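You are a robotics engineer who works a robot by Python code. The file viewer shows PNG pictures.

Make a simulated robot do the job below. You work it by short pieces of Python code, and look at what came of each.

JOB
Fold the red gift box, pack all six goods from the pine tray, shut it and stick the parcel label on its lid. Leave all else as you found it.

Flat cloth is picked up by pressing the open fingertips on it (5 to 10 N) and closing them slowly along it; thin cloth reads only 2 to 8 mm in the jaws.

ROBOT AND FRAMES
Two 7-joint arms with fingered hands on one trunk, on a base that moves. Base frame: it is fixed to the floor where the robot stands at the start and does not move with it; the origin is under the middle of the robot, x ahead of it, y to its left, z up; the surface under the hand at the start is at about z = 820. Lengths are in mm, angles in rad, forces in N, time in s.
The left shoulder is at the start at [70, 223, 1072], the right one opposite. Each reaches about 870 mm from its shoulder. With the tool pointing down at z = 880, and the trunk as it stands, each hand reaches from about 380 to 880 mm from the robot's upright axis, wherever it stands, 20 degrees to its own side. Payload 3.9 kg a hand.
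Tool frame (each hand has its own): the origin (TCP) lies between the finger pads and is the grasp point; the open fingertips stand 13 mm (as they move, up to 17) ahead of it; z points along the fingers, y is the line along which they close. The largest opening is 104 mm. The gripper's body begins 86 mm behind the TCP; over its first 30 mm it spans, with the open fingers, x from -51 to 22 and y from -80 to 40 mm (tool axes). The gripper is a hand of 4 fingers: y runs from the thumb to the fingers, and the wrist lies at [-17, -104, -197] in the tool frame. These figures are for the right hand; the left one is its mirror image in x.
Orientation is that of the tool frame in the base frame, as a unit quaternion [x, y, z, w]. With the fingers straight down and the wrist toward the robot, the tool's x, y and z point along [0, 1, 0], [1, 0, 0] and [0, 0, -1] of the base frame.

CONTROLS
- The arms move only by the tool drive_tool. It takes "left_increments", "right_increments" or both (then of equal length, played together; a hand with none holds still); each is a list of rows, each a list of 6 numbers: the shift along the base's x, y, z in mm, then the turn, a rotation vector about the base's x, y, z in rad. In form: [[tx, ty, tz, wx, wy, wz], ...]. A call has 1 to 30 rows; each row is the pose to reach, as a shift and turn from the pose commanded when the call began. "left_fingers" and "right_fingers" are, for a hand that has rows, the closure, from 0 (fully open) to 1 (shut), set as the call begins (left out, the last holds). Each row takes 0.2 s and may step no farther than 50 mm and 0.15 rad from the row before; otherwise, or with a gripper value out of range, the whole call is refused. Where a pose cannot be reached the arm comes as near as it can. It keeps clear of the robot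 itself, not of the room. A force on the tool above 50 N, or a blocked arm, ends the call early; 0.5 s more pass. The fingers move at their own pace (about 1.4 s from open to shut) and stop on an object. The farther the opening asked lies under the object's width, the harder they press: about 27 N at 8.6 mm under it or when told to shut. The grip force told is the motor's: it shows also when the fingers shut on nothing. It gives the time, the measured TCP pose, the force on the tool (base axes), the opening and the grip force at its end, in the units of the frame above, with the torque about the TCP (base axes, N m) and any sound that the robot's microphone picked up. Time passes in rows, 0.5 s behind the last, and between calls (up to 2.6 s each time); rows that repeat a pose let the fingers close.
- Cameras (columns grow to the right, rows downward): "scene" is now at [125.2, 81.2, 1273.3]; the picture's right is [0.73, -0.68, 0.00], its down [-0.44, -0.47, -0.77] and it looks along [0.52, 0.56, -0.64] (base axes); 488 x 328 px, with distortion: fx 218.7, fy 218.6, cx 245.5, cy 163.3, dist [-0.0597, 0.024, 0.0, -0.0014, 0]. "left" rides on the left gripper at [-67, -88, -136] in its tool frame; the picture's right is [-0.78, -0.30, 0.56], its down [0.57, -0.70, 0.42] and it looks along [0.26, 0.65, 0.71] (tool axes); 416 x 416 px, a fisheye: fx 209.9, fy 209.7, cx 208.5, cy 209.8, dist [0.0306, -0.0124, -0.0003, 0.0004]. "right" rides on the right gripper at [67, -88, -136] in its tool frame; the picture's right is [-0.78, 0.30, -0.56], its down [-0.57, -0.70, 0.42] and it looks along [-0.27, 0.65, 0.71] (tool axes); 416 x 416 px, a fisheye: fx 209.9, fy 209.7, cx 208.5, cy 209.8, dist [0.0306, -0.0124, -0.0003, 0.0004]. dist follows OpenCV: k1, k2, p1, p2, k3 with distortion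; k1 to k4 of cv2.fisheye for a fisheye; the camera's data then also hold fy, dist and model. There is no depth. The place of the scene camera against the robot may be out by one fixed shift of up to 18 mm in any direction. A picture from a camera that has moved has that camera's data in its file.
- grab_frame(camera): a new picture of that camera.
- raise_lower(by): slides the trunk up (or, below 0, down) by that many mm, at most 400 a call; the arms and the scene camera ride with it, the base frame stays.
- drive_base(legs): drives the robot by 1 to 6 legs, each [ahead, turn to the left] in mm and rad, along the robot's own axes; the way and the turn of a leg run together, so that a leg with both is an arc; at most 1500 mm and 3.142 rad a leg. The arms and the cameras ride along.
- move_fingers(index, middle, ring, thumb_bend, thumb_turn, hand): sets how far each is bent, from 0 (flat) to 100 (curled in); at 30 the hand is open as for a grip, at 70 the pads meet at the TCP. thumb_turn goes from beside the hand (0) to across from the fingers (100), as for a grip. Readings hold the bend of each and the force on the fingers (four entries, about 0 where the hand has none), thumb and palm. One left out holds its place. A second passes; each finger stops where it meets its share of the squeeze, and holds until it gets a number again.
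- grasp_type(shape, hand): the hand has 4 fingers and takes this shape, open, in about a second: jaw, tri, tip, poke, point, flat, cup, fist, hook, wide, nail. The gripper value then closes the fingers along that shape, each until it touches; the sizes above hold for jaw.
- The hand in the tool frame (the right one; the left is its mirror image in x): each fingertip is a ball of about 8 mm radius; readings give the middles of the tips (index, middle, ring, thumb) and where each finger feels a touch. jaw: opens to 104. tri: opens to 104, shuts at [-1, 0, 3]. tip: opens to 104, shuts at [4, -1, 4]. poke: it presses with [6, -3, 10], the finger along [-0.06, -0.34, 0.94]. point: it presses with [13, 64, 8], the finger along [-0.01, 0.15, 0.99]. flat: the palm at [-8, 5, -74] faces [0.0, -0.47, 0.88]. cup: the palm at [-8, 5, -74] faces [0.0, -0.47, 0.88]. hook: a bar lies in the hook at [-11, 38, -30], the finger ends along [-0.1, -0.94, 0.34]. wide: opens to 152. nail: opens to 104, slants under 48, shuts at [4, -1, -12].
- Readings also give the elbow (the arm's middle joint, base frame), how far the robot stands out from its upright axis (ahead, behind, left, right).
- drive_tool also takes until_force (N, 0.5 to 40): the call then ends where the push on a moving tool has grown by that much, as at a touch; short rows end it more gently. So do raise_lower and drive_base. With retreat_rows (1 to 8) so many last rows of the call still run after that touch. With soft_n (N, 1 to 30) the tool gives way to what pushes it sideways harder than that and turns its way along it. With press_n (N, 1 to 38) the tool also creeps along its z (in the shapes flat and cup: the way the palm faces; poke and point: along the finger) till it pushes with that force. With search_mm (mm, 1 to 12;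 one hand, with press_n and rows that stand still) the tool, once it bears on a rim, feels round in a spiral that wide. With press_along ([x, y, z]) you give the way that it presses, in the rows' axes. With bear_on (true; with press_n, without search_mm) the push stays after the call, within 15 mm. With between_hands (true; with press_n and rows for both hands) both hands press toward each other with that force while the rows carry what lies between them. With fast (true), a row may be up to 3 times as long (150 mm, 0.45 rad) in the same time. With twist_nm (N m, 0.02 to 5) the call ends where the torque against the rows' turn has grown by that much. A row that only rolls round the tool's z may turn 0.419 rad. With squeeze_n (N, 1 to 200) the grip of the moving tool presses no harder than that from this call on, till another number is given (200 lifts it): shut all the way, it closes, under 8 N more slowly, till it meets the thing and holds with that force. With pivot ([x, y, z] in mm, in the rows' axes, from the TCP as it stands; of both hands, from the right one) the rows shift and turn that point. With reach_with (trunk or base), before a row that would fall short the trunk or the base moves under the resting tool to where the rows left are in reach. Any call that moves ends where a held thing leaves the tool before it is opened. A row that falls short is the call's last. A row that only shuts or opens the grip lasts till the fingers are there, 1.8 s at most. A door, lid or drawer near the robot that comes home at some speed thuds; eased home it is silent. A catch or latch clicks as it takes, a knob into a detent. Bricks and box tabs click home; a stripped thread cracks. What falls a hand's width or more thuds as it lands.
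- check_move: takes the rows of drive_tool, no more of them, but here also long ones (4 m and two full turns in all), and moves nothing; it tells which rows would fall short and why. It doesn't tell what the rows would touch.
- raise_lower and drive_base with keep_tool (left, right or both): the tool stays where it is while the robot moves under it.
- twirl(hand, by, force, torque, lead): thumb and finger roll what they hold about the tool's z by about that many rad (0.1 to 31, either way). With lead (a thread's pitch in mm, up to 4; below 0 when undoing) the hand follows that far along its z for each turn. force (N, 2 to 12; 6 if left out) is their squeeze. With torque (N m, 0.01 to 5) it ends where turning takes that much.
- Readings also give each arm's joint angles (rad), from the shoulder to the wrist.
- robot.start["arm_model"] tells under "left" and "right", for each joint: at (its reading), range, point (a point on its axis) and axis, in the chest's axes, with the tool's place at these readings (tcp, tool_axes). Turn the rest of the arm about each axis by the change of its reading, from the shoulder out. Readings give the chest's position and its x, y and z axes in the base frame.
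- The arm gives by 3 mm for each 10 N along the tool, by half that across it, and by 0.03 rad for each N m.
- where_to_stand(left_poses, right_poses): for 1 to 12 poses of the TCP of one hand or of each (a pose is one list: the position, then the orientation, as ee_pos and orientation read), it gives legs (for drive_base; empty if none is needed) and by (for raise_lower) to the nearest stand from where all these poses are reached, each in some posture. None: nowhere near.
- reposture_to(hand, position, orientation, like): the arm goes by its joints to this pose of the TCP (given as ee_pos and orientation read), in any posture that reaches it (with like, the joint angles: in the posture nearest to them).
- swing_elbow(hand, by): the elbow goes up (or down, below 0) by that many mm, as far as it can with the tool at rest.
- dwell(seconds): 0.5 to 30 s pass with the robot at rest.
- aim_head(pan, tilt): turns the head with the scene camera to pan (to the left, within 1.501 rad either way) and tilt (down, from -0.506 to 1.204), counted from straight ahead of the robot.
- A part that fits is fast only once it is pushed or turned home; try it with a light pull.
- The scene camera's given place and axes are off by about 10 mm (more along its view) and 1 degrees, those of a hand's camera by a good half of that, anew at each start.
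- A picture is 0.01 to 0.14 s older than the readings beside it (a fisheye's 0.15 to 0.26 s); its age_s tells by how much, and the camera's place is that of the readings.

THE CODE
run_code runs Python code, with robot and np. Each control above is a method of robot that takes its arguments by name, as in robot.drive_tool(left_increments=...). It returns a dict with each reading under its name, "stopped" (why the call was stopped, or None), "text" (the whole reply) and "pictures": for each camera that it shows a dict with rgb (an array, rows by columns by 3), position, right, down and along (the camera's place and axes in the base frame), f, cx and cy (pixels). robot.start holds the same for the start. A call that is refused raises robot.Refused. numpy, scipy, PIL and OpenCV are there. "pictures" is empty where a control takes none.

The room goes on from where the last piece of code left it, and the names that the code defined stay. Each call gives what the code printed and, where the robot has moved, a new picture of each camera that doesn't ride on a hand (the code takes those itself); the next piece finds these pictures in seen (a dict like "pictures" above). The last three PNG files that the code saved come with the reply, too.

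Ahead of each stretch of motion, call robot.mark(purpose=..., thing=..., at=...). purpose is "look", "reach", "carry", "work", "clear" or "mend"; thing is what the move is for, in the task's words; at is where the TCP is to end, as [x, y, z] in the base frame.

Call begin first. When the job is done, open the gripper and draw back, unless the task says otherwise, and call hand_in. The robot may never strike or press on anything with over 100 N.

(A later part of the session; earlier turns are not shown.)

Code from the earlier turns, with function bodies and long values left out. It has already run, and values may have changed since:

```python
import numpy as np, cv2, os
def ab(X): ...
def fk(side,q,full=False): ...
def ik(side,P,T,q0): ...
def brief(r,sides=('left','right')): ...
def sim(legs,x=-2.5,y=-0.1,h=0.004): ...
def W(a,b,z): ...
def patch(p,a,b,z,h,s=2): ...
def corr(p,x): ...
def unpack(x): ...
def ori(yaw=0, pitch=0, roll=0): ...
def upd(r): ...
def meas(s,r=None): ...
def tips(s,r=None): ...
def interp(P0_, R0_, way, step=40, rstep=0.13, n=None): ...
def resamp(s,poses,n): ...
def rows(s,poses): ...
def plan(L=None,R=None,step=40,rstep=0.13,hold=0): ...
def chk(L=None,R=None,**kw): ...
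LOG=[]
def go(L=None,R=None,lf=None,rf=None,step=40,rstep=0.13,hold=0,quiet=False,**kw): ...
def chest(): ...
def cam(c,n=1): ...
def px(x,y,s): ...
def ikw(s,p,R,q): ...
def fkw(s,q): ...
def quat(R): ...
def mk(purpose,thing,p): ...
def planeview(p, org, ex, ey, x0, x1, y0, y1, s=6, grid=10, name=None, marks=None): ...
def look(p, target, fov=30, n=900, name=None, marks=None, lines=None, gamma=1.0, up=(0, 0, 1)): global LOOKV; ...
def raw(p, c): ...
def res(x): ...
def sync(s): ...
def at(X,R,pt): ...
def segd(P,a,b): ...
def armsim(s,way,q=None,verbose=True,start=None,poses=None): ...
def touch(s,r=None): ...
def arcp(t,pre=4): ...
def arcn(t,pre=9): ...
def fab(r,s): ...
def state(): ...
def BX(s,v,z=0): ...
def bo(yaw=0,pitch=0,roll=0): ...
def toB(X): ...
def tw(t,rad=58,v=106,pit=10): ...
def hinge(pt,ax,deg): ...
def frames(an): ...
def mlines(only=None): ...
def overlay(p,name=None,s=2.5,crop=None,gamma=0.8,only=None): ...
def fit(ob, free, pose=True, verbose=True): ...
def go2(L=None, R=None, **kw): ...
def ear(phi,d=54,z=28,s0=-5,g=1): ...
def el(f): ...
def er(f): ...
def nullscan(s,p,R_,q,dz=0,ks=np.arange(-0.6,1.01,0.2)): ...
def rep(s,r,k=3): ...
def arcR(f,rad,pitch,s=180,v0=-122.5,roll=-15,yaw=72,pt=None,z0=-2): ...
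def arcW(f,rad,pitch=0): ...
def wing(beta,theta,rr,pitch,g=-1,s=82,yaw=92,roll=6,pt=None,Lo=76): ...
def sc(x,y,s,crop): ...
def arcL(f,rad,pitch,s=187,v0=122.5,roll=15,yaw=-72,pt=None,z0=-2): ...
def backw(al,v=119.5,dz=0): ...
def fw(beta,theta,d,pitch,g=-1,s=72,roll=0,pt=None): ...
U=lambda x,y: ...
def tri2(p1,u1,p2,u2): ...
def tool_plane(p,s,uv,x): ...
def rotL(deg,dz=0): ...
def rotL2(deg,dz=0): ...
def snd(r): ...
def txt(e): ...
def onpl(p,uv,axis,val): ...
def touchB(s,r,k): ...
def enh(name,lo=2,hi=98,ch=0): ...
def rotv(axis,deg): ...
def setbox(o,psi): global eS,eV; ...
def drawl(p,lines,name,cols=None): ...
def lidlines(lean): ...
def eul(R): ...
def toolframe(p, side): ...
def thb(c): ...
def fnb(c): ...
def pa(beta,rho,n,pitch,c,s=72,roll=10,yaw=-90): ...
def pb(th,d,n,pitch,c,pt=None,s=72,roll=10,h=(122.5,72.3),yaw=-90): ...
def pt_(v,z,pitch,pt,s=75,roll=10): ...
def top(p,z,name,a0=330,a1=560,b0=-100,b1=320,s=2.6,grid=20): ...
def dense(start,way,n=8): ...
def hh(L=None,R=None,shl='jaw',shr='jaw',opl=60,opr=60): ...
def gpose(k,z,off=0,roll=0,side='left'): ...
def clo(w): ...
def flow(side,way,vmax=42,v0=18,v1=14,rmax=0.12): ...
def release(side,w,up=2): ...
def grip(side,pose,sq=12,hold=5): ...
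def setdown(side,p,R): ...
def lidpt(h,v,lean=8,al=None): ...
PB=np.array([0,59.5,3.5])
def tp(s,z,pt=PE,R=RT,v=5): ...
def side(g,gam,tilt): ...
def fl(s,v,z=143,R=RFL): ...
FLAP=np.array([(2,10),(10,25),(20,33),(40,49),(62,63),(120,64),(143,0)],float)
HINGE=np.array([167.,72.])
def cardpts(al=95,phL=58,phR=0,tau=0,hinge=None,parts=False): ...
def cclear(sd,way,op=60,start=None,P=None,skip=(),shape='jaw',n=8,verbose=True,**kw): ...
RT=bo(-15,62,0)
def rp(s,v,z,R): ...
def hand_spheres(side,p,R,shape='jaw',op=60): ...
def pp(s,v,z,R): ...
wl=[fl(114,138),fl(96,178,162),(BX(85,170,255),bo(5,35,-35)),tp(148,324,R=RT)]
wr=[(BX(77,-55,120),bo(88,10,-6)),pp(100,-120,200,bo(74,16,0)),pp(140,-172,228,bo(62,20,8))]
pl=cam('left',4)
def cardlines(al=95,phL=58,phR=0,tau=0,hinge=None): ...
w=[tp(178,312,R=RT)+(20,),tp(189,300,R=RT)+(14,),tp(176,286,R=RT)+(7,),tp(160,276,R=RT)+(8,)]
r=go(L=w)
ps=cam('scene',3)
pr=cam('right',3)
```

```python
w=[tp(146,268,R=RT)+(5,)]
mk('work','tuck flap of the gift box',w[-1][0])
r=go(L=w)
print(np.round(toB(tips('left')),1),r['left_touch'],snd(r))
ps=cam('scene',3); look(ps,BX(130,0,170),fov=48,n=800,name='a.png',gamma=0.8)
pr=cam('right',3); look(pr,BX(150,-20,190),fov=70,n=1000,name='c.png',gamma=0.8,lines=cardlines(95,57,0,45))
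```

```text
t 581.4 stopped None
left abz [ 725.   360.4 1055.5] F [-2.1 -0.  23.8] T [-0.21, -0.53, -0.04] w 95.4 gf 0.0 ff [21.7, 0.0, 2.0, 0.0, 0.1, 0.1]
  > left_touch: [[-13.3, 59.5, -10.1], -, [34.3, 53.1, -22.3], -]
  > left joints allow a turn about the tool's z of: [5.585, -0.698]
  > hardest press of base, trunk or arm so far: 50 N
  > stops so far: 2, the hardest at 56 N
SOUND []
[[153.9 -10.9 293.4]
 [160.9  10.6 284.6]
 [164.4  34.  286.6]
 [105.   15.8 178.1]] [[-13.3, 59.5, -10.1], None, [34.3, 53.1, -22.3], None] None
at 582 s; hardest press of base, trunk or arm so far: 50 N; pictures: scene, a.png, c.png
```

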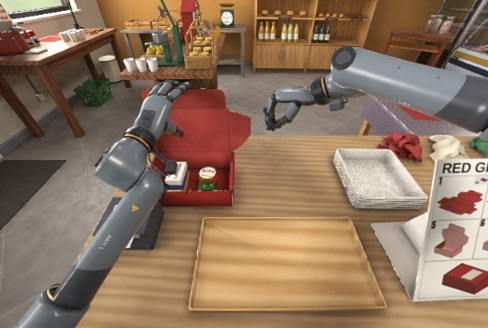

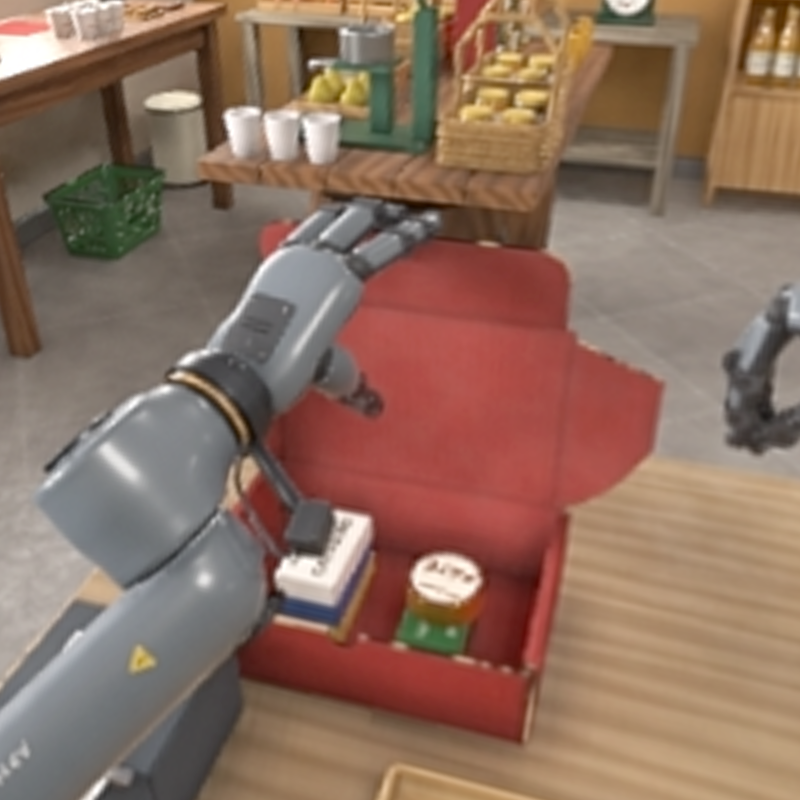

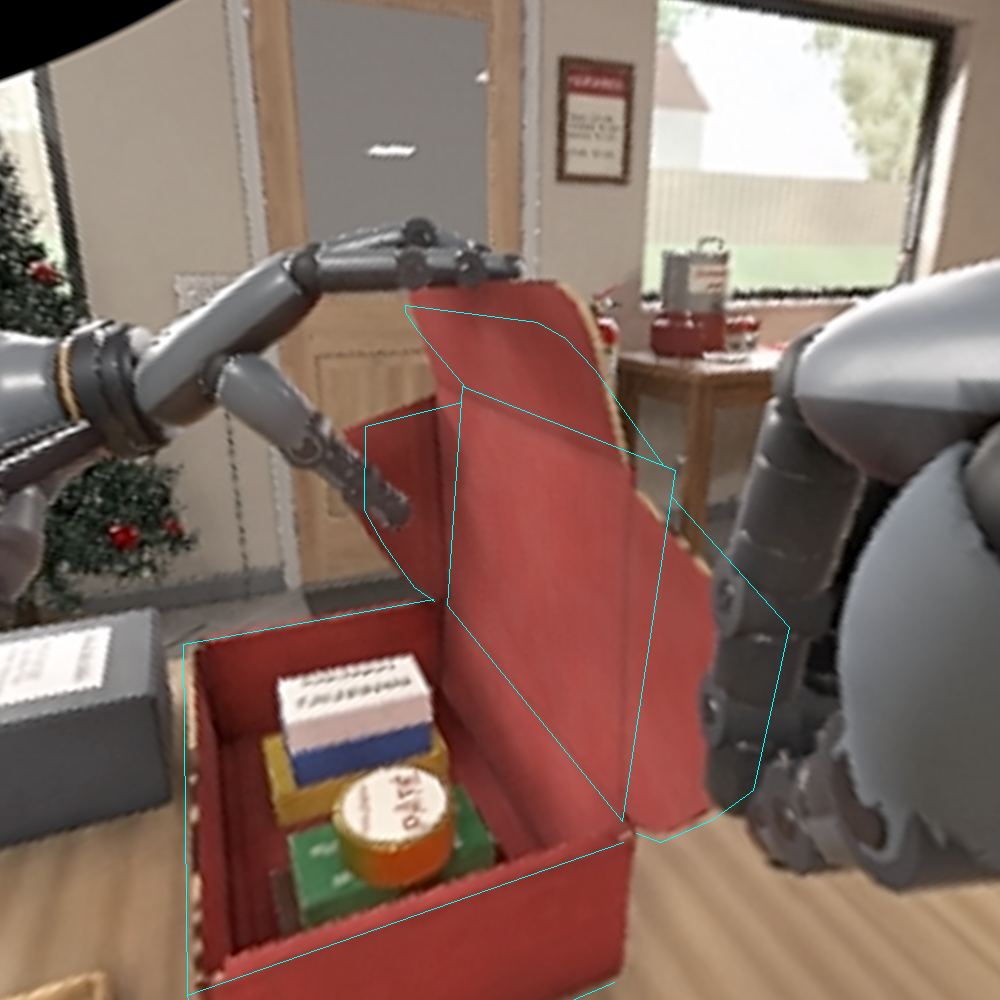

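```python
w=[tp(134,256,R=RT)+(5,)]
mk('work','tuck flap of the gift box',w[-1][0])
r=go(L=w)
print(np.round(toB(tips('left')),1),r['left_touch'],snd(r))
ps=cam('scene',3); look(ps,BX(130,0,170),fov=48,n=800,name='a.png',gamma=0.8)
pr=cam('right',3); look(pr,BX(150,-20,190),fov=70,n=1000,name='c.png',gamma=0.8,lines=cardlines(97,57,0,60))
```

```text
t 583.5 stopped None
left abz [ 718.   359.9 1029.3] F [-2.  -1.2  3.8] T [0.0, -0.12, -0.02] w 100.6 gf 0.0 ff [3.5, 0.0, 0.1, 0.1, 0.0, 0.0]
  > left_touch: [[-10.9, 42.3, -7.7], -, -, -]
  > left joints allow a turn about the tool's z of: [5.411, -0.698]
  > hardest press of base, trunk or arm so far: 50 N
  > stops so far: 2, the hardest at 56 N
SOUND []
[[145.8 -10.3 248.8]
 [155.3   9.8 257.6]
 [158.8  33.1 259.7]
 [ 96.3  16.7 152.7]] [[-10.9, 42.3, -7.7], None, None, None] None
at 584 s; hardest press of base, trunk or arm so far: 50 N; pictures: scene, a.png, c.png
```

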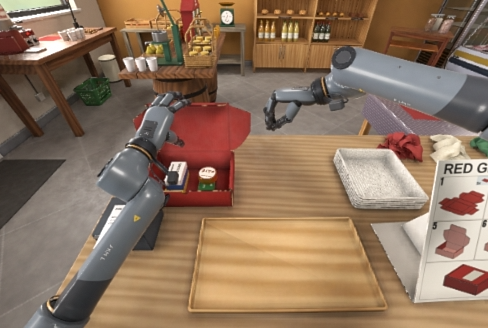

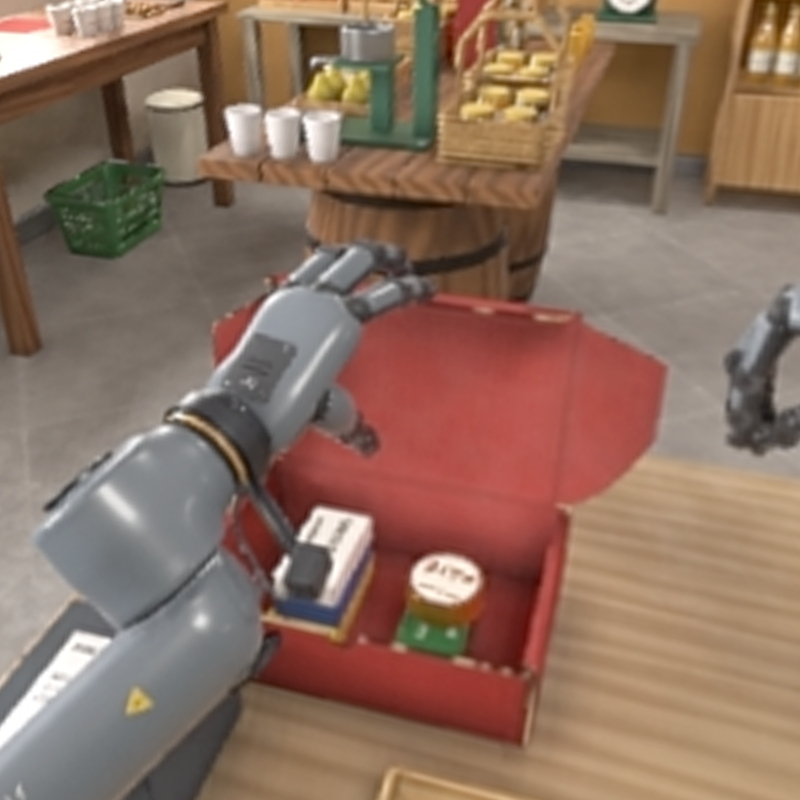

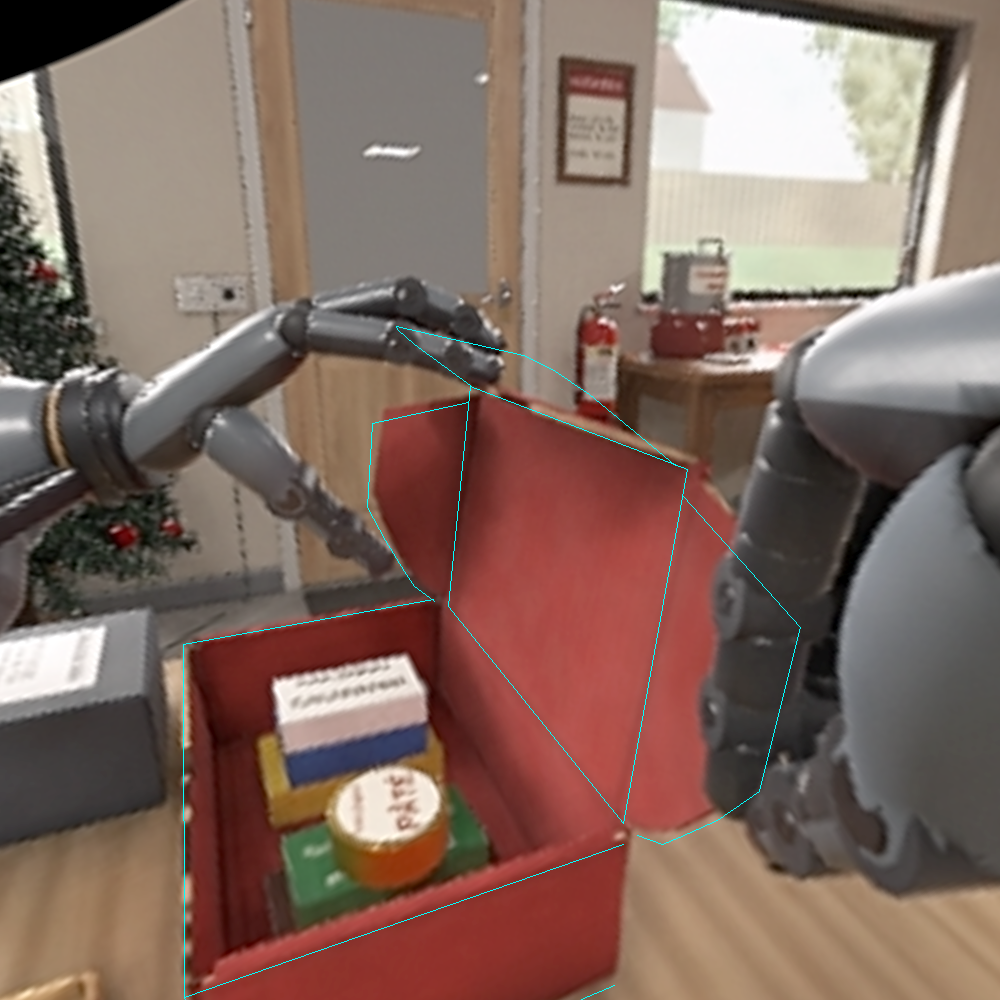

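```python
w=[tp(140,240,pt=PB,R=RT)+(10,),tp(132,226,pt=PB,R=RT)+(8,)]
armsim('left',w)
mk('work','tuck flap of the gift box',w[-1][0])
r=go(L=w)
print(np.round(toB(tips('left')),1),r['left_touch'],snd(r))
ps=cam('scene',3); look(ps,BX(130,0,170),fov=48,n=800,name='a.png',gamma=0.8)
pr=cam('right',3); look(pr,BX(150,-20,190),fov=70,n=1000,name='c.png',gamma=0.8,lines=cardlines(97,57,0,106))
```

```text
[ 706.  365. 1012.] e0 el[193. 536. 874.] wr[ 495.  440. 1012.] card593 [ 0.13  0.47 -0.27  1.98 -0.32 -0.29  0.78]
[698. 365. 998.] e0 el[179. 529. 868.] wr[487. 440. 998.] card593 [ 0.08  0.44 -0.27  1.98 -0.35 -0.26  0.77]
t 585.0 stopped None
left abz [ 698.8  364.1 1002.6] F [-0.3 -2.1  5.6] T [0.03, -0.14, -0.09] w 101.7 gf 0.1 ff [5.9, 0.1, 0.0, 0.0, 0.0, 0.0]
  > left_touch: [[-11.1, 48.6, 8.5], -, -, -]
  > left joints allow a turn about the tool's z of: [5.411, -0.524]
  > hardest press of base, trunk or arm so far: 50 N
  > stops so far: 2, the hardest at 56 N
SOUND []
[[128.   -7.7 224.5]
 [136.   13.7 230.9]
 [139.5  37.  233. ]
 [ 76.9  19.8 126.1]] [[-11.1, 48.6, 8.5], None, None, None] None
at 585 s; hardest press of base, trunk or arm so far: 50 N; pictures: scene, a.png, c.png
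```

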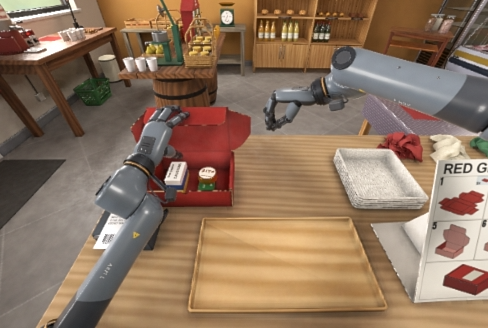

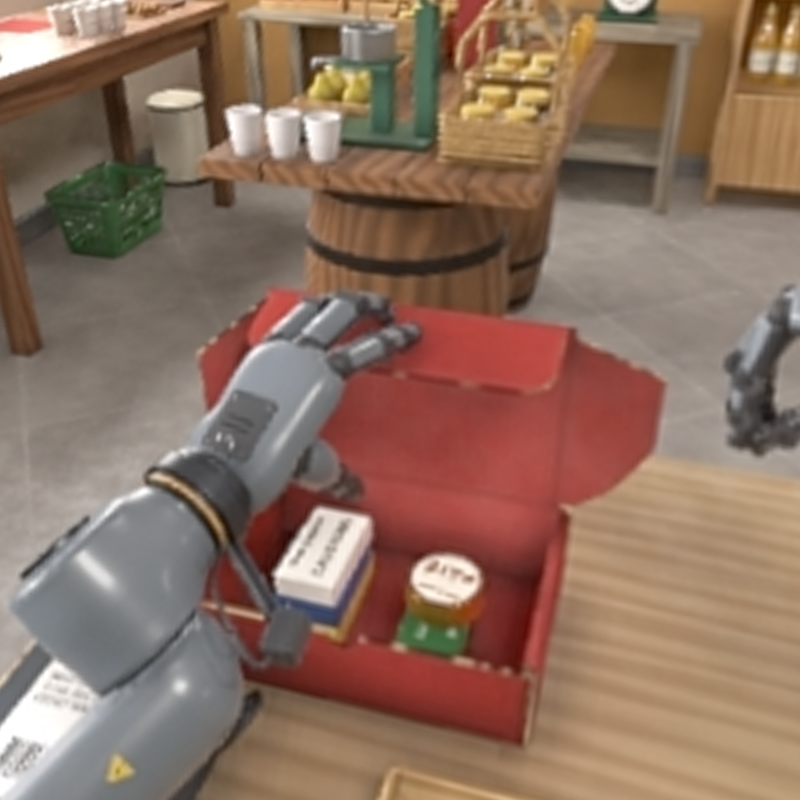

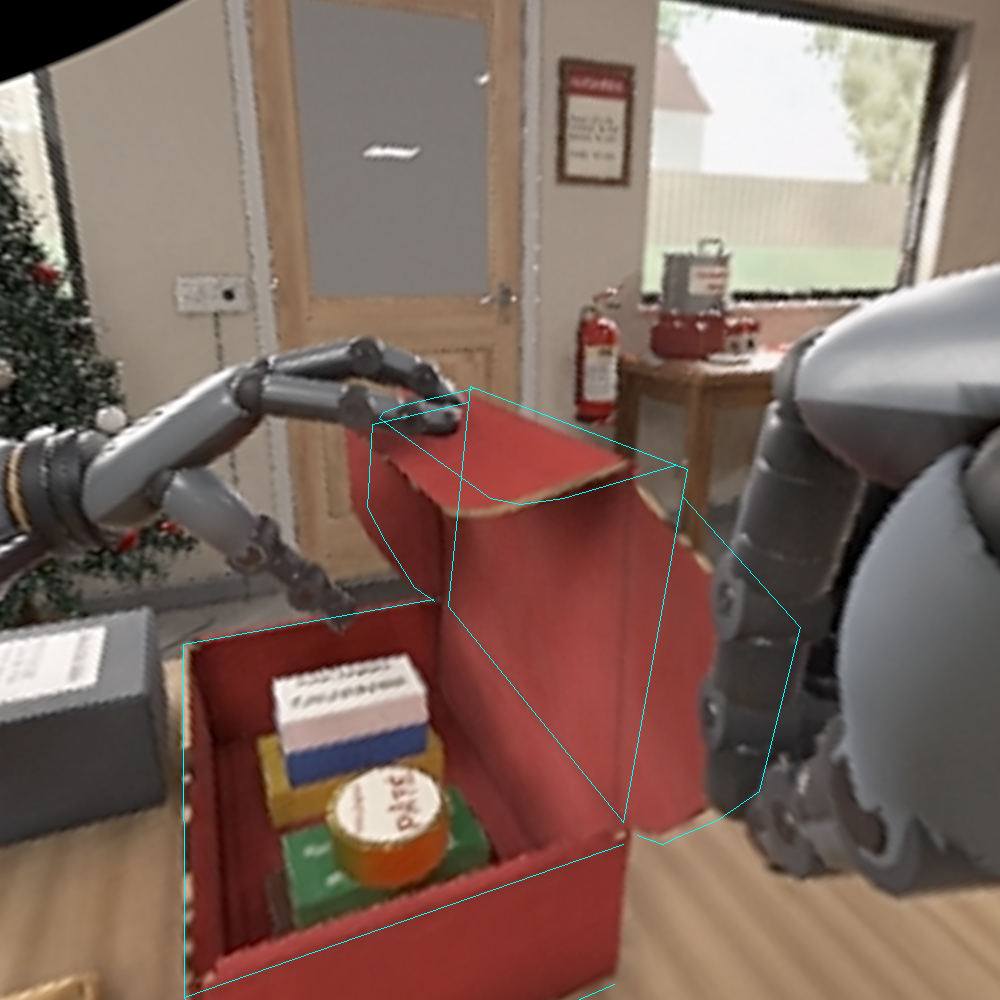

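```python
wl=[tp(150,243,R=RT,v=-4)+(22,),tp(180,238,R=RT,v=-18)+(18,),tp(179,224,R=RT,v=-18)+(8,),tp(178,213,R=RT,v=-18)+(5,)]
wr=[pp(190,-170,222,bo(60,20,10))+(22,),pp(195,-167,174,bo(60,20,12))+(16,)]
print(hh(L=wl,R=wr,opl=60,shr='point'))
print(cclear('right',wr,shape='point',al=96,tau=80))
print(cclear('left',wl,op=60,al=94,tau=85,skip=('tuck',)))
armsim('right',wr); armsim('left',wl)
```

```text
(117, array([ 765.,  337., 1008.]), array([ 766.,  125., 1021.]))
{'lid': (49, 1.1, 8), 'fL': (272, 1.5, 8), 'fR': (5, 1.6, 9), 'tuck': (57, 0.6, 8), 'walls': (108, 1.6, 8)}
{'lid': (-10, 3.4, 16), 'fL': (72, 0.0, 15), 'fR': (69, 3.4, 9), 'walls': (48, 3.4, 1)}
[ 766.  125. 1021.] e0 el[ 397. -161. 1177.] wr[ 728.  -42. 1164.] card103 [ 1.49  0.88 -1.24  1.15  2.36 -0.88 -0.69]
[771. 128. 972.] e0 el[ 406. -147. 1151.] wr[ 739.  -41. 1114.] card73 [ 1.42  0.8  -1.22  1.05  2.38 -0.9  -0.78]
[ 735.  351. 1013.] e0 el[221. 519. 876.] wr[ 525.  426. 1013.] card581 [ 0.22  0.42 -0.29  1.87 -0.32 -0.29  0.77]
[ 765.  337. 1008.] e0 el[246. 498. 878.] wr[ 554.  412. 1008.] card571 [ 0.31  0.35 -0.29  1.74 -0.34 -0.25  0.75]
[764. 337. 994.] e0 el[239. 491. 873.] wr[553. 412. 994.] card572 [ 0.29  0.32 -0.28  1.72 -0.37 -0.22  0.74]
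[763. 337. 983.] e0 el[234. 485. 869.] wr[552. 412. 983.] card573 [ 0.27  0.3  -0.27  1.71 -0.38 -0.19  0.73]
at 585 s; hardest press of base, trunk or arm so far: 50 N; pictures: none, as the robot has not moved
```

```python
print(np.round(ab(np.array(LOG[-1]['left_elbow']))))
mk('reach','lid of the gift box',wl[-1][0])
r=upd(robot.swing_elbow(hand='left',by=130)); print(r['stopped'],np.round(ab(np.array(r['left_elbow']))),np.round(r['left_joint angles'],2),r['left_ft_force'])
mk('reach','right dust flap of the gift box',wr[-1][0])
r=upd(robot.grasp_type(shape='point',hand='right')); print(r['right_fingertips'])
print(np.round(toB(tips('right')),1))
armsim('left',wl)
ps=cam('scene',3); look(ps,BX(130,-60,170),fov=55,n=900,name='a.png',gamma=0.8)
pr=cam('right',3); look(pr,BX(150,-90,190),fov=80,n=900,name='c.png',gamma=0.8)
```

```text
[184. 535. 867.]
None [223. 654. 993.] [ 0.31  1.08 -0.6   1.89 -1.1  -0.45  2.14] [-0.5, -0.7, 4.2]
[[13.4, 65.3, -1.6], [-10.4, -6.8, -53.8], [-30.2, -10.2, -56.1], [20.9, 33.2, -26.4]]
[[ 139.1 -169.9  216.1]
 [ 126.5 -258.8  236.9]
 [ 142.7 -270.9  235.3]
 [ 117.2 -202.4  229.2]]
[ 735.  351. 1013.] e0 el[256. 639. 993.] wr[ 525.  426. 1013.] card581 [ 0.45  1.01 -0.67  1.78 -1.01 -0.45  2.05]
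[ 765.  337. 1008.] e0 el[281. 618. 984.] wr[ 554.  412. 1008.] card571 [ 0.54  0.92 -0.7   1.66 -1.04 -0.42  2.06]
[764. 337. 994.] e0 el[278. 615. 977.] wr[553. 412. 994.] card572 [ 0.52  0.9  -0.69  1.63 -1.11 -0.41  2.11]
[763. 337. 983.] e0 el[275. 613. 973.] wr[552. 412. 983.] card573 [ 0.5   0.89 -0.69  1.62 -1.18 -0.4   2.16]
at 589 s; hardest press of base, trunk or arm so far: 50 N; pictures: scene, a.png, c.png
```

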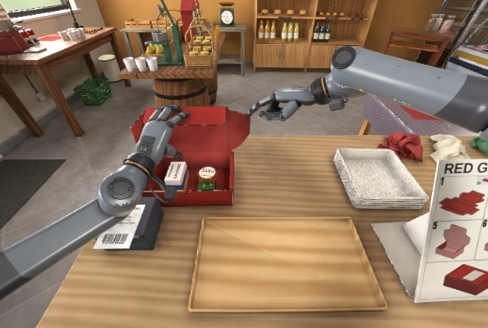

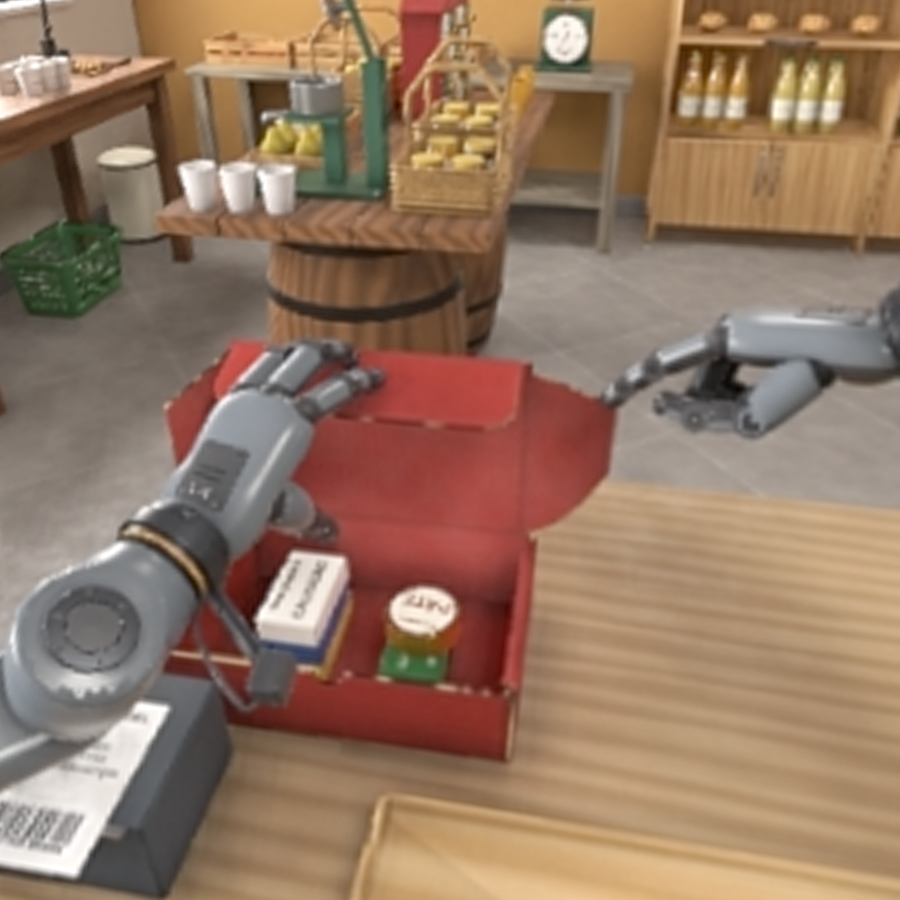

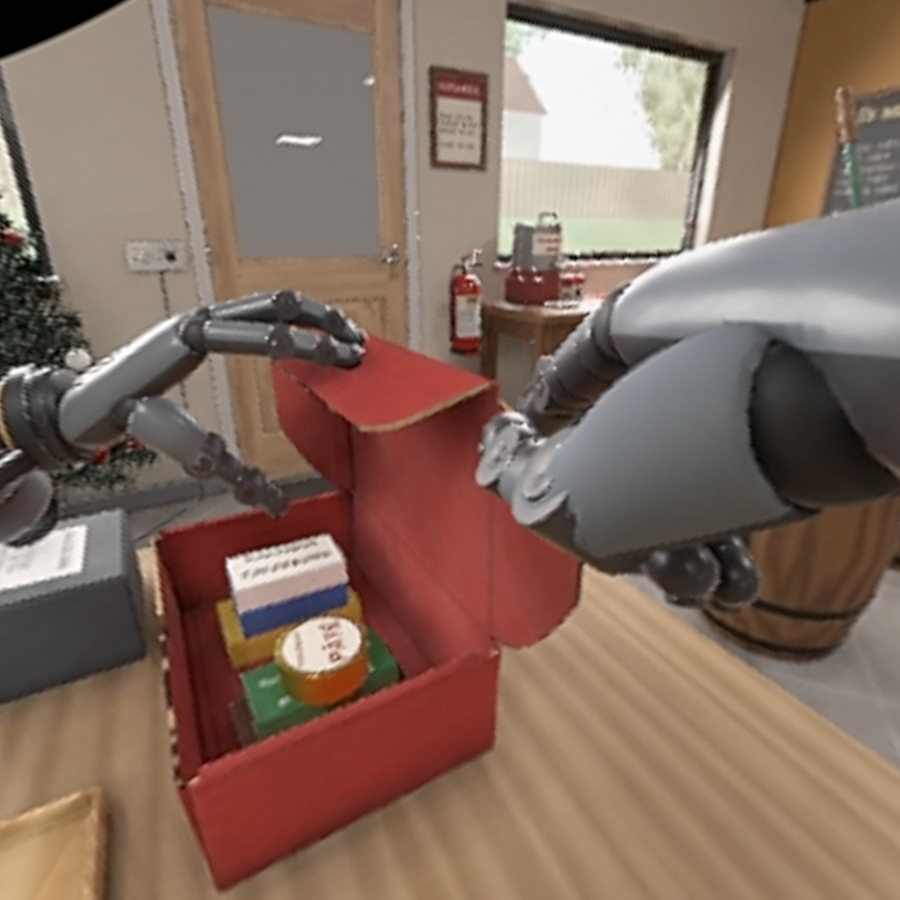

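```python
PT=np.array([13.4,65.3,-1.6])
def pp(s,v,z,R): return (at(BX(s,v,z),R,PT),R)
wl=[tp(150,243,R=RT,v=-4)+(22,),tp(180,238,R=RT,v=-18)+(18,),tp(179,224,R=RT,v=-18)+(8,),tp(178,213,R=RT,v=-18)+(5,)]
wr=[pp(160,-171,226,bo(61,20,9))+(14,),pp(194,-170,222,bo(60,20,10))+(18,),pp(197,-166,174,bo(60,20,12))+(13,)]
mk('reach','lid and right dust flap of the gift box',wl[-1][0])
r=go(L=wl,R=wr)
print(np.round(toB(tips('left')),1),np.round(toB(tips('right')),1),r['left_touch'],r['right_touch'],snd(r))
ps=cam('scene',3); look(ps,BX(130,-40,170),fov=50,n=900,name='a.png',gamma=0.8,lines=cardlines(93,57,0,85))
pr=cam('right',3); look(pr,BX(150,-90,170),fov=85,n=900,name='c.png',gamma=0.8,lines=cardlines(93,57,0,85))
pl=cam('left',3); look(pl,BX(170,-40,170),fov=100,n=900,name='b.png',gamma=0.8,lines=cardlines(93,57,0,85))
```

```text
t 591.8 stopped None
left abz [761.1 338.2 994.7] F [ 4.1  2.  15.9] T [-0.04, -0.37, 0.1] w 101.1 gf 0.1 ff [7.6, 4.7, 2.6, 0.1, 0.0, 0.0]
right abz [772.6 127.5 970.4] F [-1.6  1.1  1.5] T [0.1, -0.06, 0.09] w 96.1 gf 0.0 ff [1.6, 0.0, 0.1, 0.0, 0.1, 0.0]
  > left_touch: [[-11.9, 54.1, 6.1], [11.8, 56.5, 7.0], [35.4, 55.1, 4.5], -]
  > right_touch: [[8.7, 69.4, 6.7], -, -, -]
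  > left joints allow a turn about the tool's z of: [0.524, -3.142]
  > right joints allow a turn about the tool's z of: [2.618, -0.349]
  > hardest press of base, trunk or arm so far: 50 N
  > stops so far: 2, the hardest at 56 N
SOUND []
[[190.2 -32.4 222.1]
 [198.7 -10.6 225. ]
 [201.   12.3 225.4]
 [140.2  -6.5 117.7]] [[ 196.  -168.5  171.9]
 [ 185.1 -257.1  195.2]
 [ 201.1 -269.4  195.5]
 [ 176.1 -201.9  184.6]] [[-11.9, 54.1, 6.1], [11.8, 56.5, 7.0], [35.4, 55.1, 4.5], None] [[8.7, 69.4, 6.7], None, None, None] None
at 592 s; hardest press of base, trunk or arm so far: 50 N; pictures: scene, a.png, c.png, b.png
```

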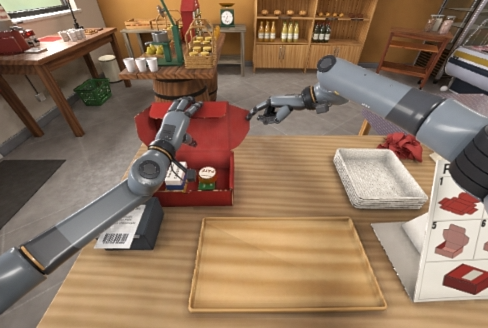

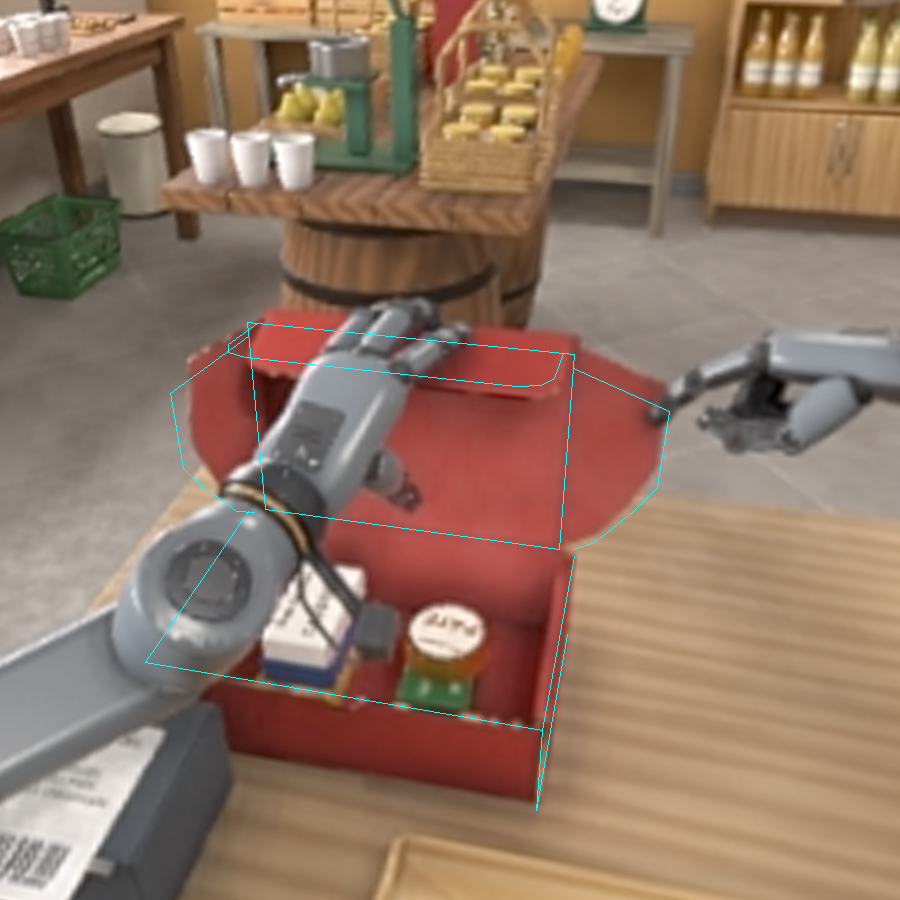

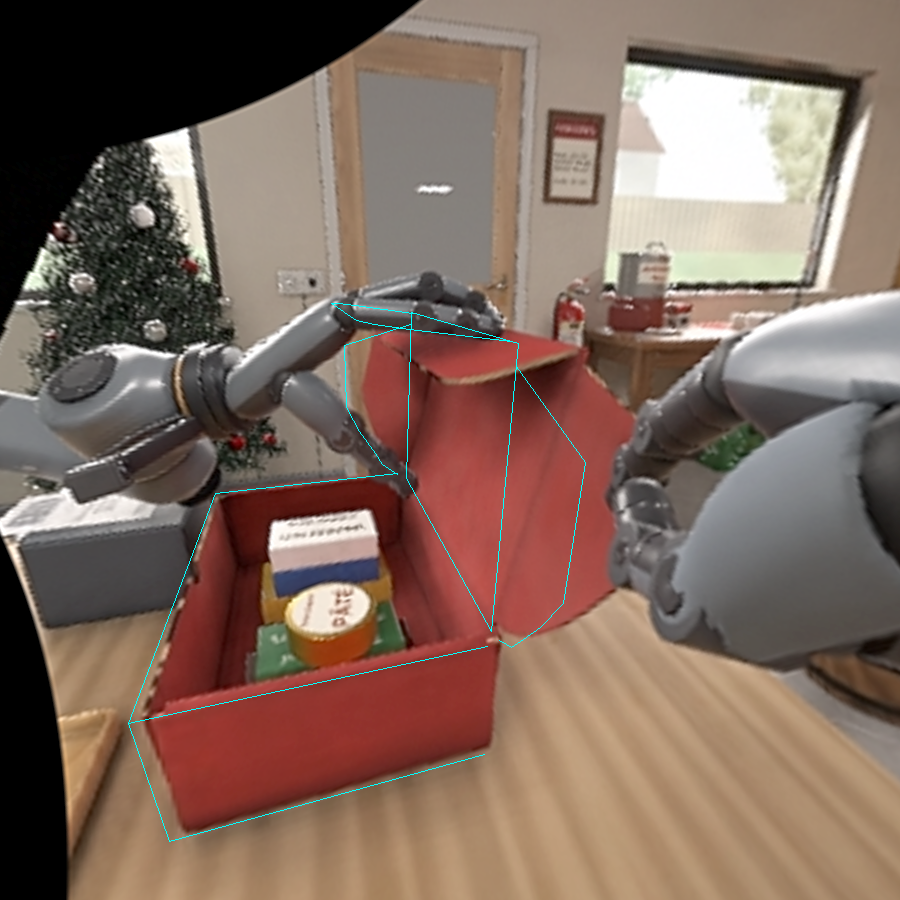

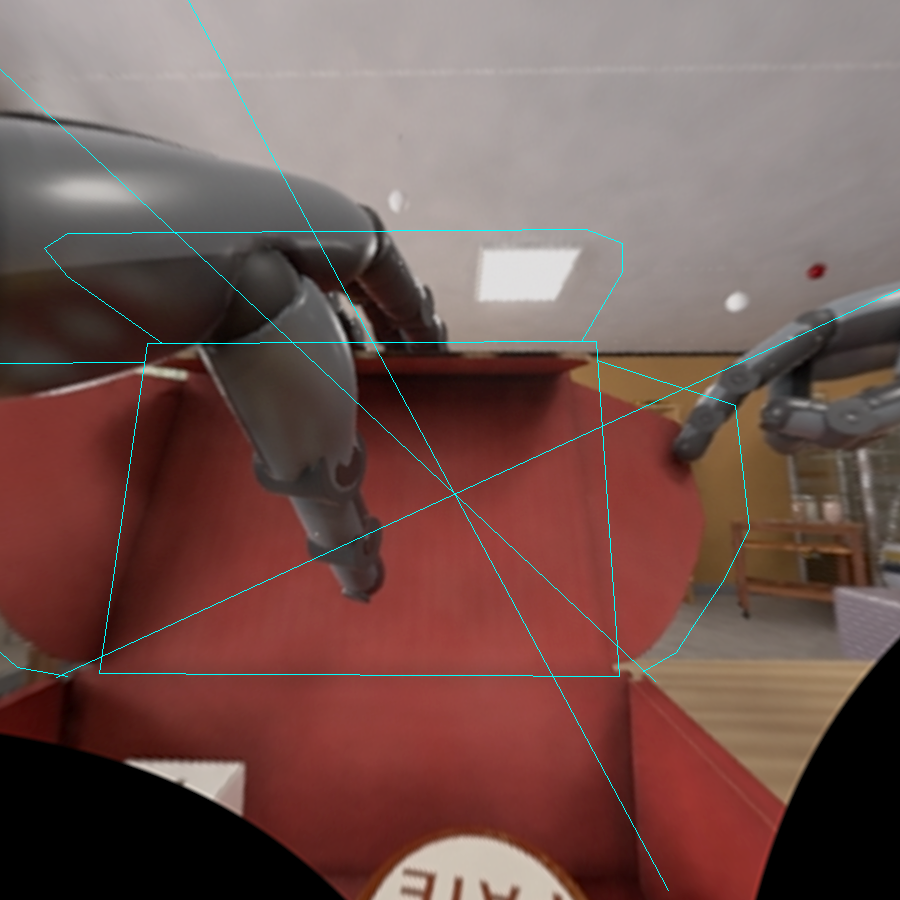

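```python
wl=[tp(172,214.5,R=RT,v=-18)+(4,),tp(146,219,R=RT,v=-18)+(8,)]
wr=[pp(190,-178,212,bo(60,20,10))+(14,),pp(197,-176,212,bo(60,20,11))+(5,)]
armsim('left',wl)
mk('mend','lid and right dust flap of the gift box',wr[-1][0])
r=go(L=wl,R=wr)
print(np.round(toB(tips('left')),1),np.round(toB(tips('right')),1),r['left_touch'],r['right_touch'],snd(r))
ps=cam('scene',3); look(ps,BX(130,-40,170),fov=50,n=900,name='a.png',gamma=0.8,lines=cardlines(96,57,0,108)[:4])
pr=cam('right',3); look(pr,BX(150,-90,170),fov=85,n=900,name='c.png',gamma=0.8,lines=cardlines(96,57,0,108))
pl=cam('left',3); look(pl,BX(170,-40,170),fov=100,n=900,name='b.png',gamma=0.8,lines=cardlines(96,57,0,108)[:4])
```

```text
[757. 337. 984.] e0 el[270. 614. 970.] wr[546. 412. 984.] card572 [ 0.48  0.88 -0.67  1.64 -1.16 -0.4   2.13]
[731. 337. 989.] e0 el[254. 628. 974.] wr[520. 412. 989.] card568 [ 0.43  0.94 -0.68  1.75 -1.09 -0.46  2.07]
t 593.7 stopped None
left abz [ 728.7  338.  1000. ] F [-0.3  0.9 15. ] T [0.13, -0.5, 0.05] w 100.9 gf 0.0 ff [5.7, 4.9, 3.1, 0.0, 0.1, 0.1]
right abz [ 772.   117.  1009.1] F [0.  0.6 0.5] T [0.0, 0.01, 0.01] w 0.1 gf 0.0 ff [0.1, 0.0, 0.1, 0.1, 0.0, 0.0]
  > left_touch: [[-11.2, 50.5, 7.4], [12.3, 55.8, 8.8], [34.9, 56.3, 5.2], -]
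  > left joints allow a turn about the tool's z of: [0.698, -2.967]
  > right joints allow a turn about the tool's z of: [2.618, -0.349]
  > hardest press of base, trunk or arm so far: 50 N
  > stops so far: 2, the hardest at 56 N
Traceback (most recent call last):
  File "code241", line 6, in <module>
    print(np.round(toB(tips('left')),1),np.round(toB(tips('right')),1),r['left_touch'],r['right_touch'],snd(r))
                                                                                       ~^^^^^^^^^^^^^^^
KeyError: 'right_touch'
at 594 s; hardest press of base, trunk or arm so far: 50 N; pictures: scene
```

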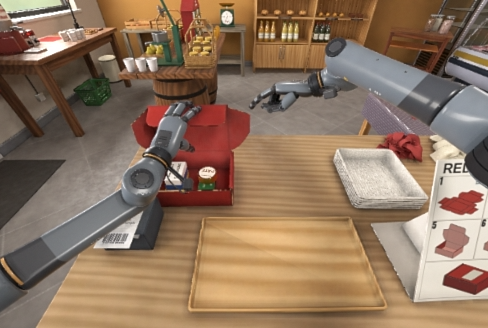

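```python
def st(r):
    print('L',np.round(toB(tips('left')),1).tolist(),r.get('left_touch')); print('R',np.round(toB(tips('right')),1).tolist(),r.get('right_touch')); snd(r)
st(r)
ps=cam('scene',3); look(ps,BX(130,-40,170),fov=50,n=900,name='a.png',gamma=0.8,lines=cardlines(96,57,0,108)[:4])
pr=cam('right',3); look(pr,BX(150,-90,170),fov=85,n=900,name='c.png',gamma=0.8,lines=cardlines(96,57,0,108))
pl=cam('left',3); look(pl,BX(170,-40,170),fov=100,n=900,name='b.png',gamma=0.8,lines=cardlines(96,57,0,108)[:4])
```

```text
L [[157.2, -32.0, 225.5], [164.4, -11.8, 228.3], [168.4, 11.7, 231.0], [107.9, -6.5, 122.9]] [[-11.2, 50.5, 7.4], [12.3, 55.8, 8.8], [34.9, 56.3, 5.2], None]
R [[196.5, -177.9, 209.8], [183.6, -267.2, 234.2], [199.5, -279.5, 234.9], [175.1, -212.0, 223.1]] None
SOUND []
at 594 s; hardest press of base, trunk or arm so far: 50 N; pictures: a.png, c.png, b.png
```

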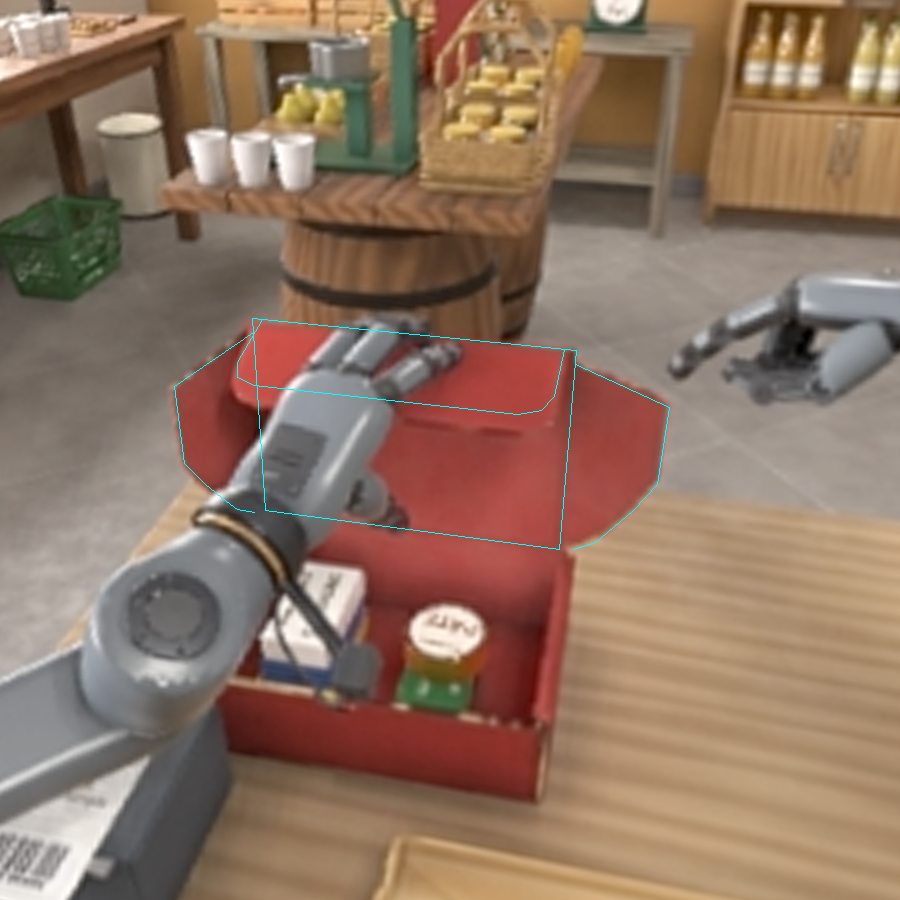

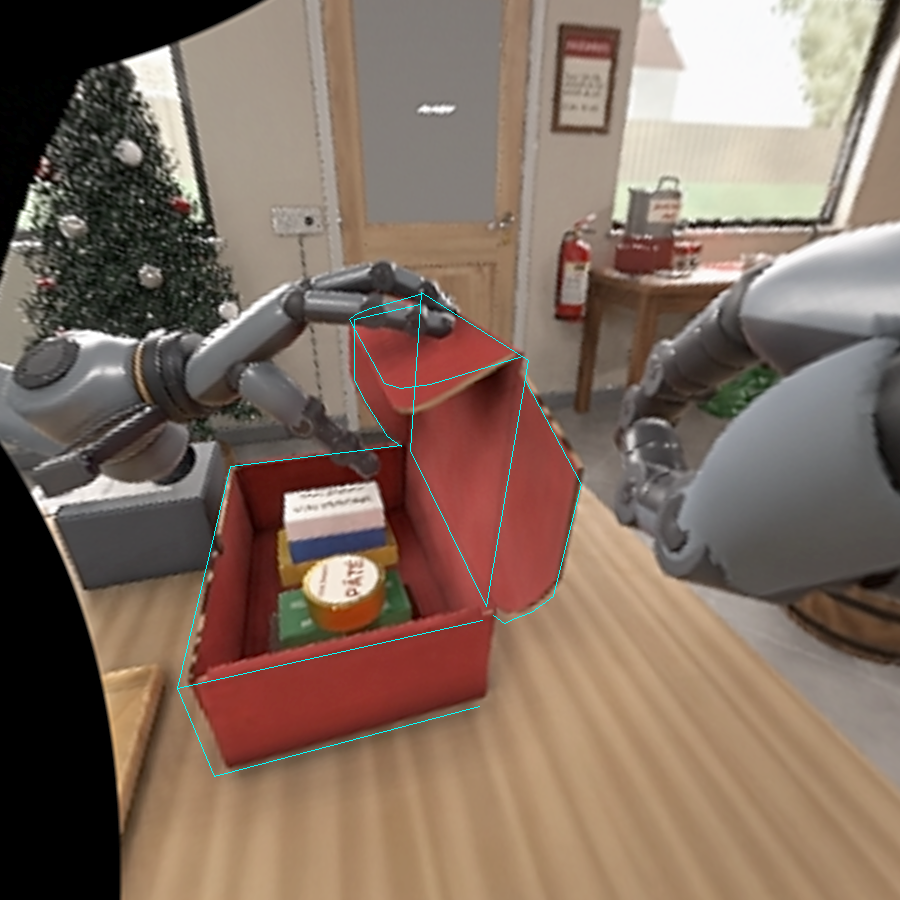

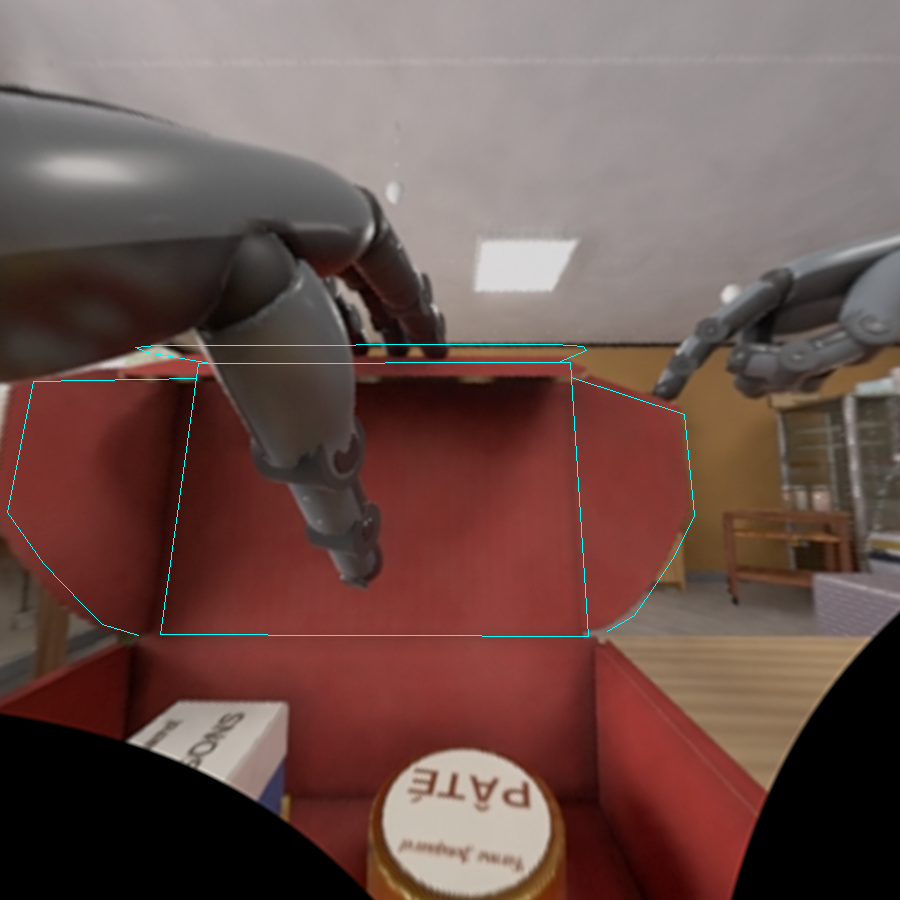

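```python
wr=[pp(196,-166,178,bo(60,20,12))+(14,),pp(184,-164,176,bo(61,20,11))+(8,),pp(156,-160,170,bo(63,20,9))+(7,)]
mk('work','right dust flap of the gift box',wr[-1][0])
r=go(R=wr)
st(r); print(r['left_ft_force'])
ps=cam('scene',3); look(ps,BX(130,-40,150),fov=50,n=900,name='a.png',gamma=0.8,lines=cardlines(96,57,35,118))
pr=cam('right',3); look(pr,BX(130,-90,150),fov=85,n=900,name='c.png',gamma=0.8,lines=cardlines(96,57,35,118))
pl=cam('left',3); look(pl,BX(170,-40,170),fov=100,n=900,name='b.png',gamma=0.8,lines=cardlines(96,57,35,118)[:4])
```

```text
t 596.0 stopped None
right abz [736.9 132.6 967.5] F [ 3.1 -0.7  0.6] T [0.05, 0.08, -0.15] w 0.1 gf 0.0 ff [2.3, 0.0, 0.0, 0.0, 0.1, 0.1]
  > left_touch: [[-10.9, 51.8, 8.2], [11.8, 55.9, 7.4], [34.6, 56.3, 4.9], -]
  > right_touch: [[20.0, 63.9, -1.3], -, -, -]
  > right joints allow a turn about the tool's z of: [0.873, -0.698]
  > hardest press of base, trunk or arm so far: 50 N
  > stops so far: 2, the hardest at 56 N
L [[155.3, -34.3, 223.8], [163.0, -12.7, 228.3], [166.8, 11.9, 230.1], [107.1, -7.3, 122.6]] [[-10.9, 51.8, 8.2], [11.8, 55.9, 7.4], [34.6, 56.3, 4.9], None]
R [[159.2, -161.9, 170.0], [148.5, -250.9, 193.2], [164.9, -262.7, 194.4], [138.3, -196.3, 181.1]] [[20.0, 63.9, -1.3], None, None, None]
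SOUND []
[-1.5, 0.4, 14.7]
at 596 s; hardest press of base, trunk or arm so far: 50 N; pictures: scene, a.png, c.png, b.png
```

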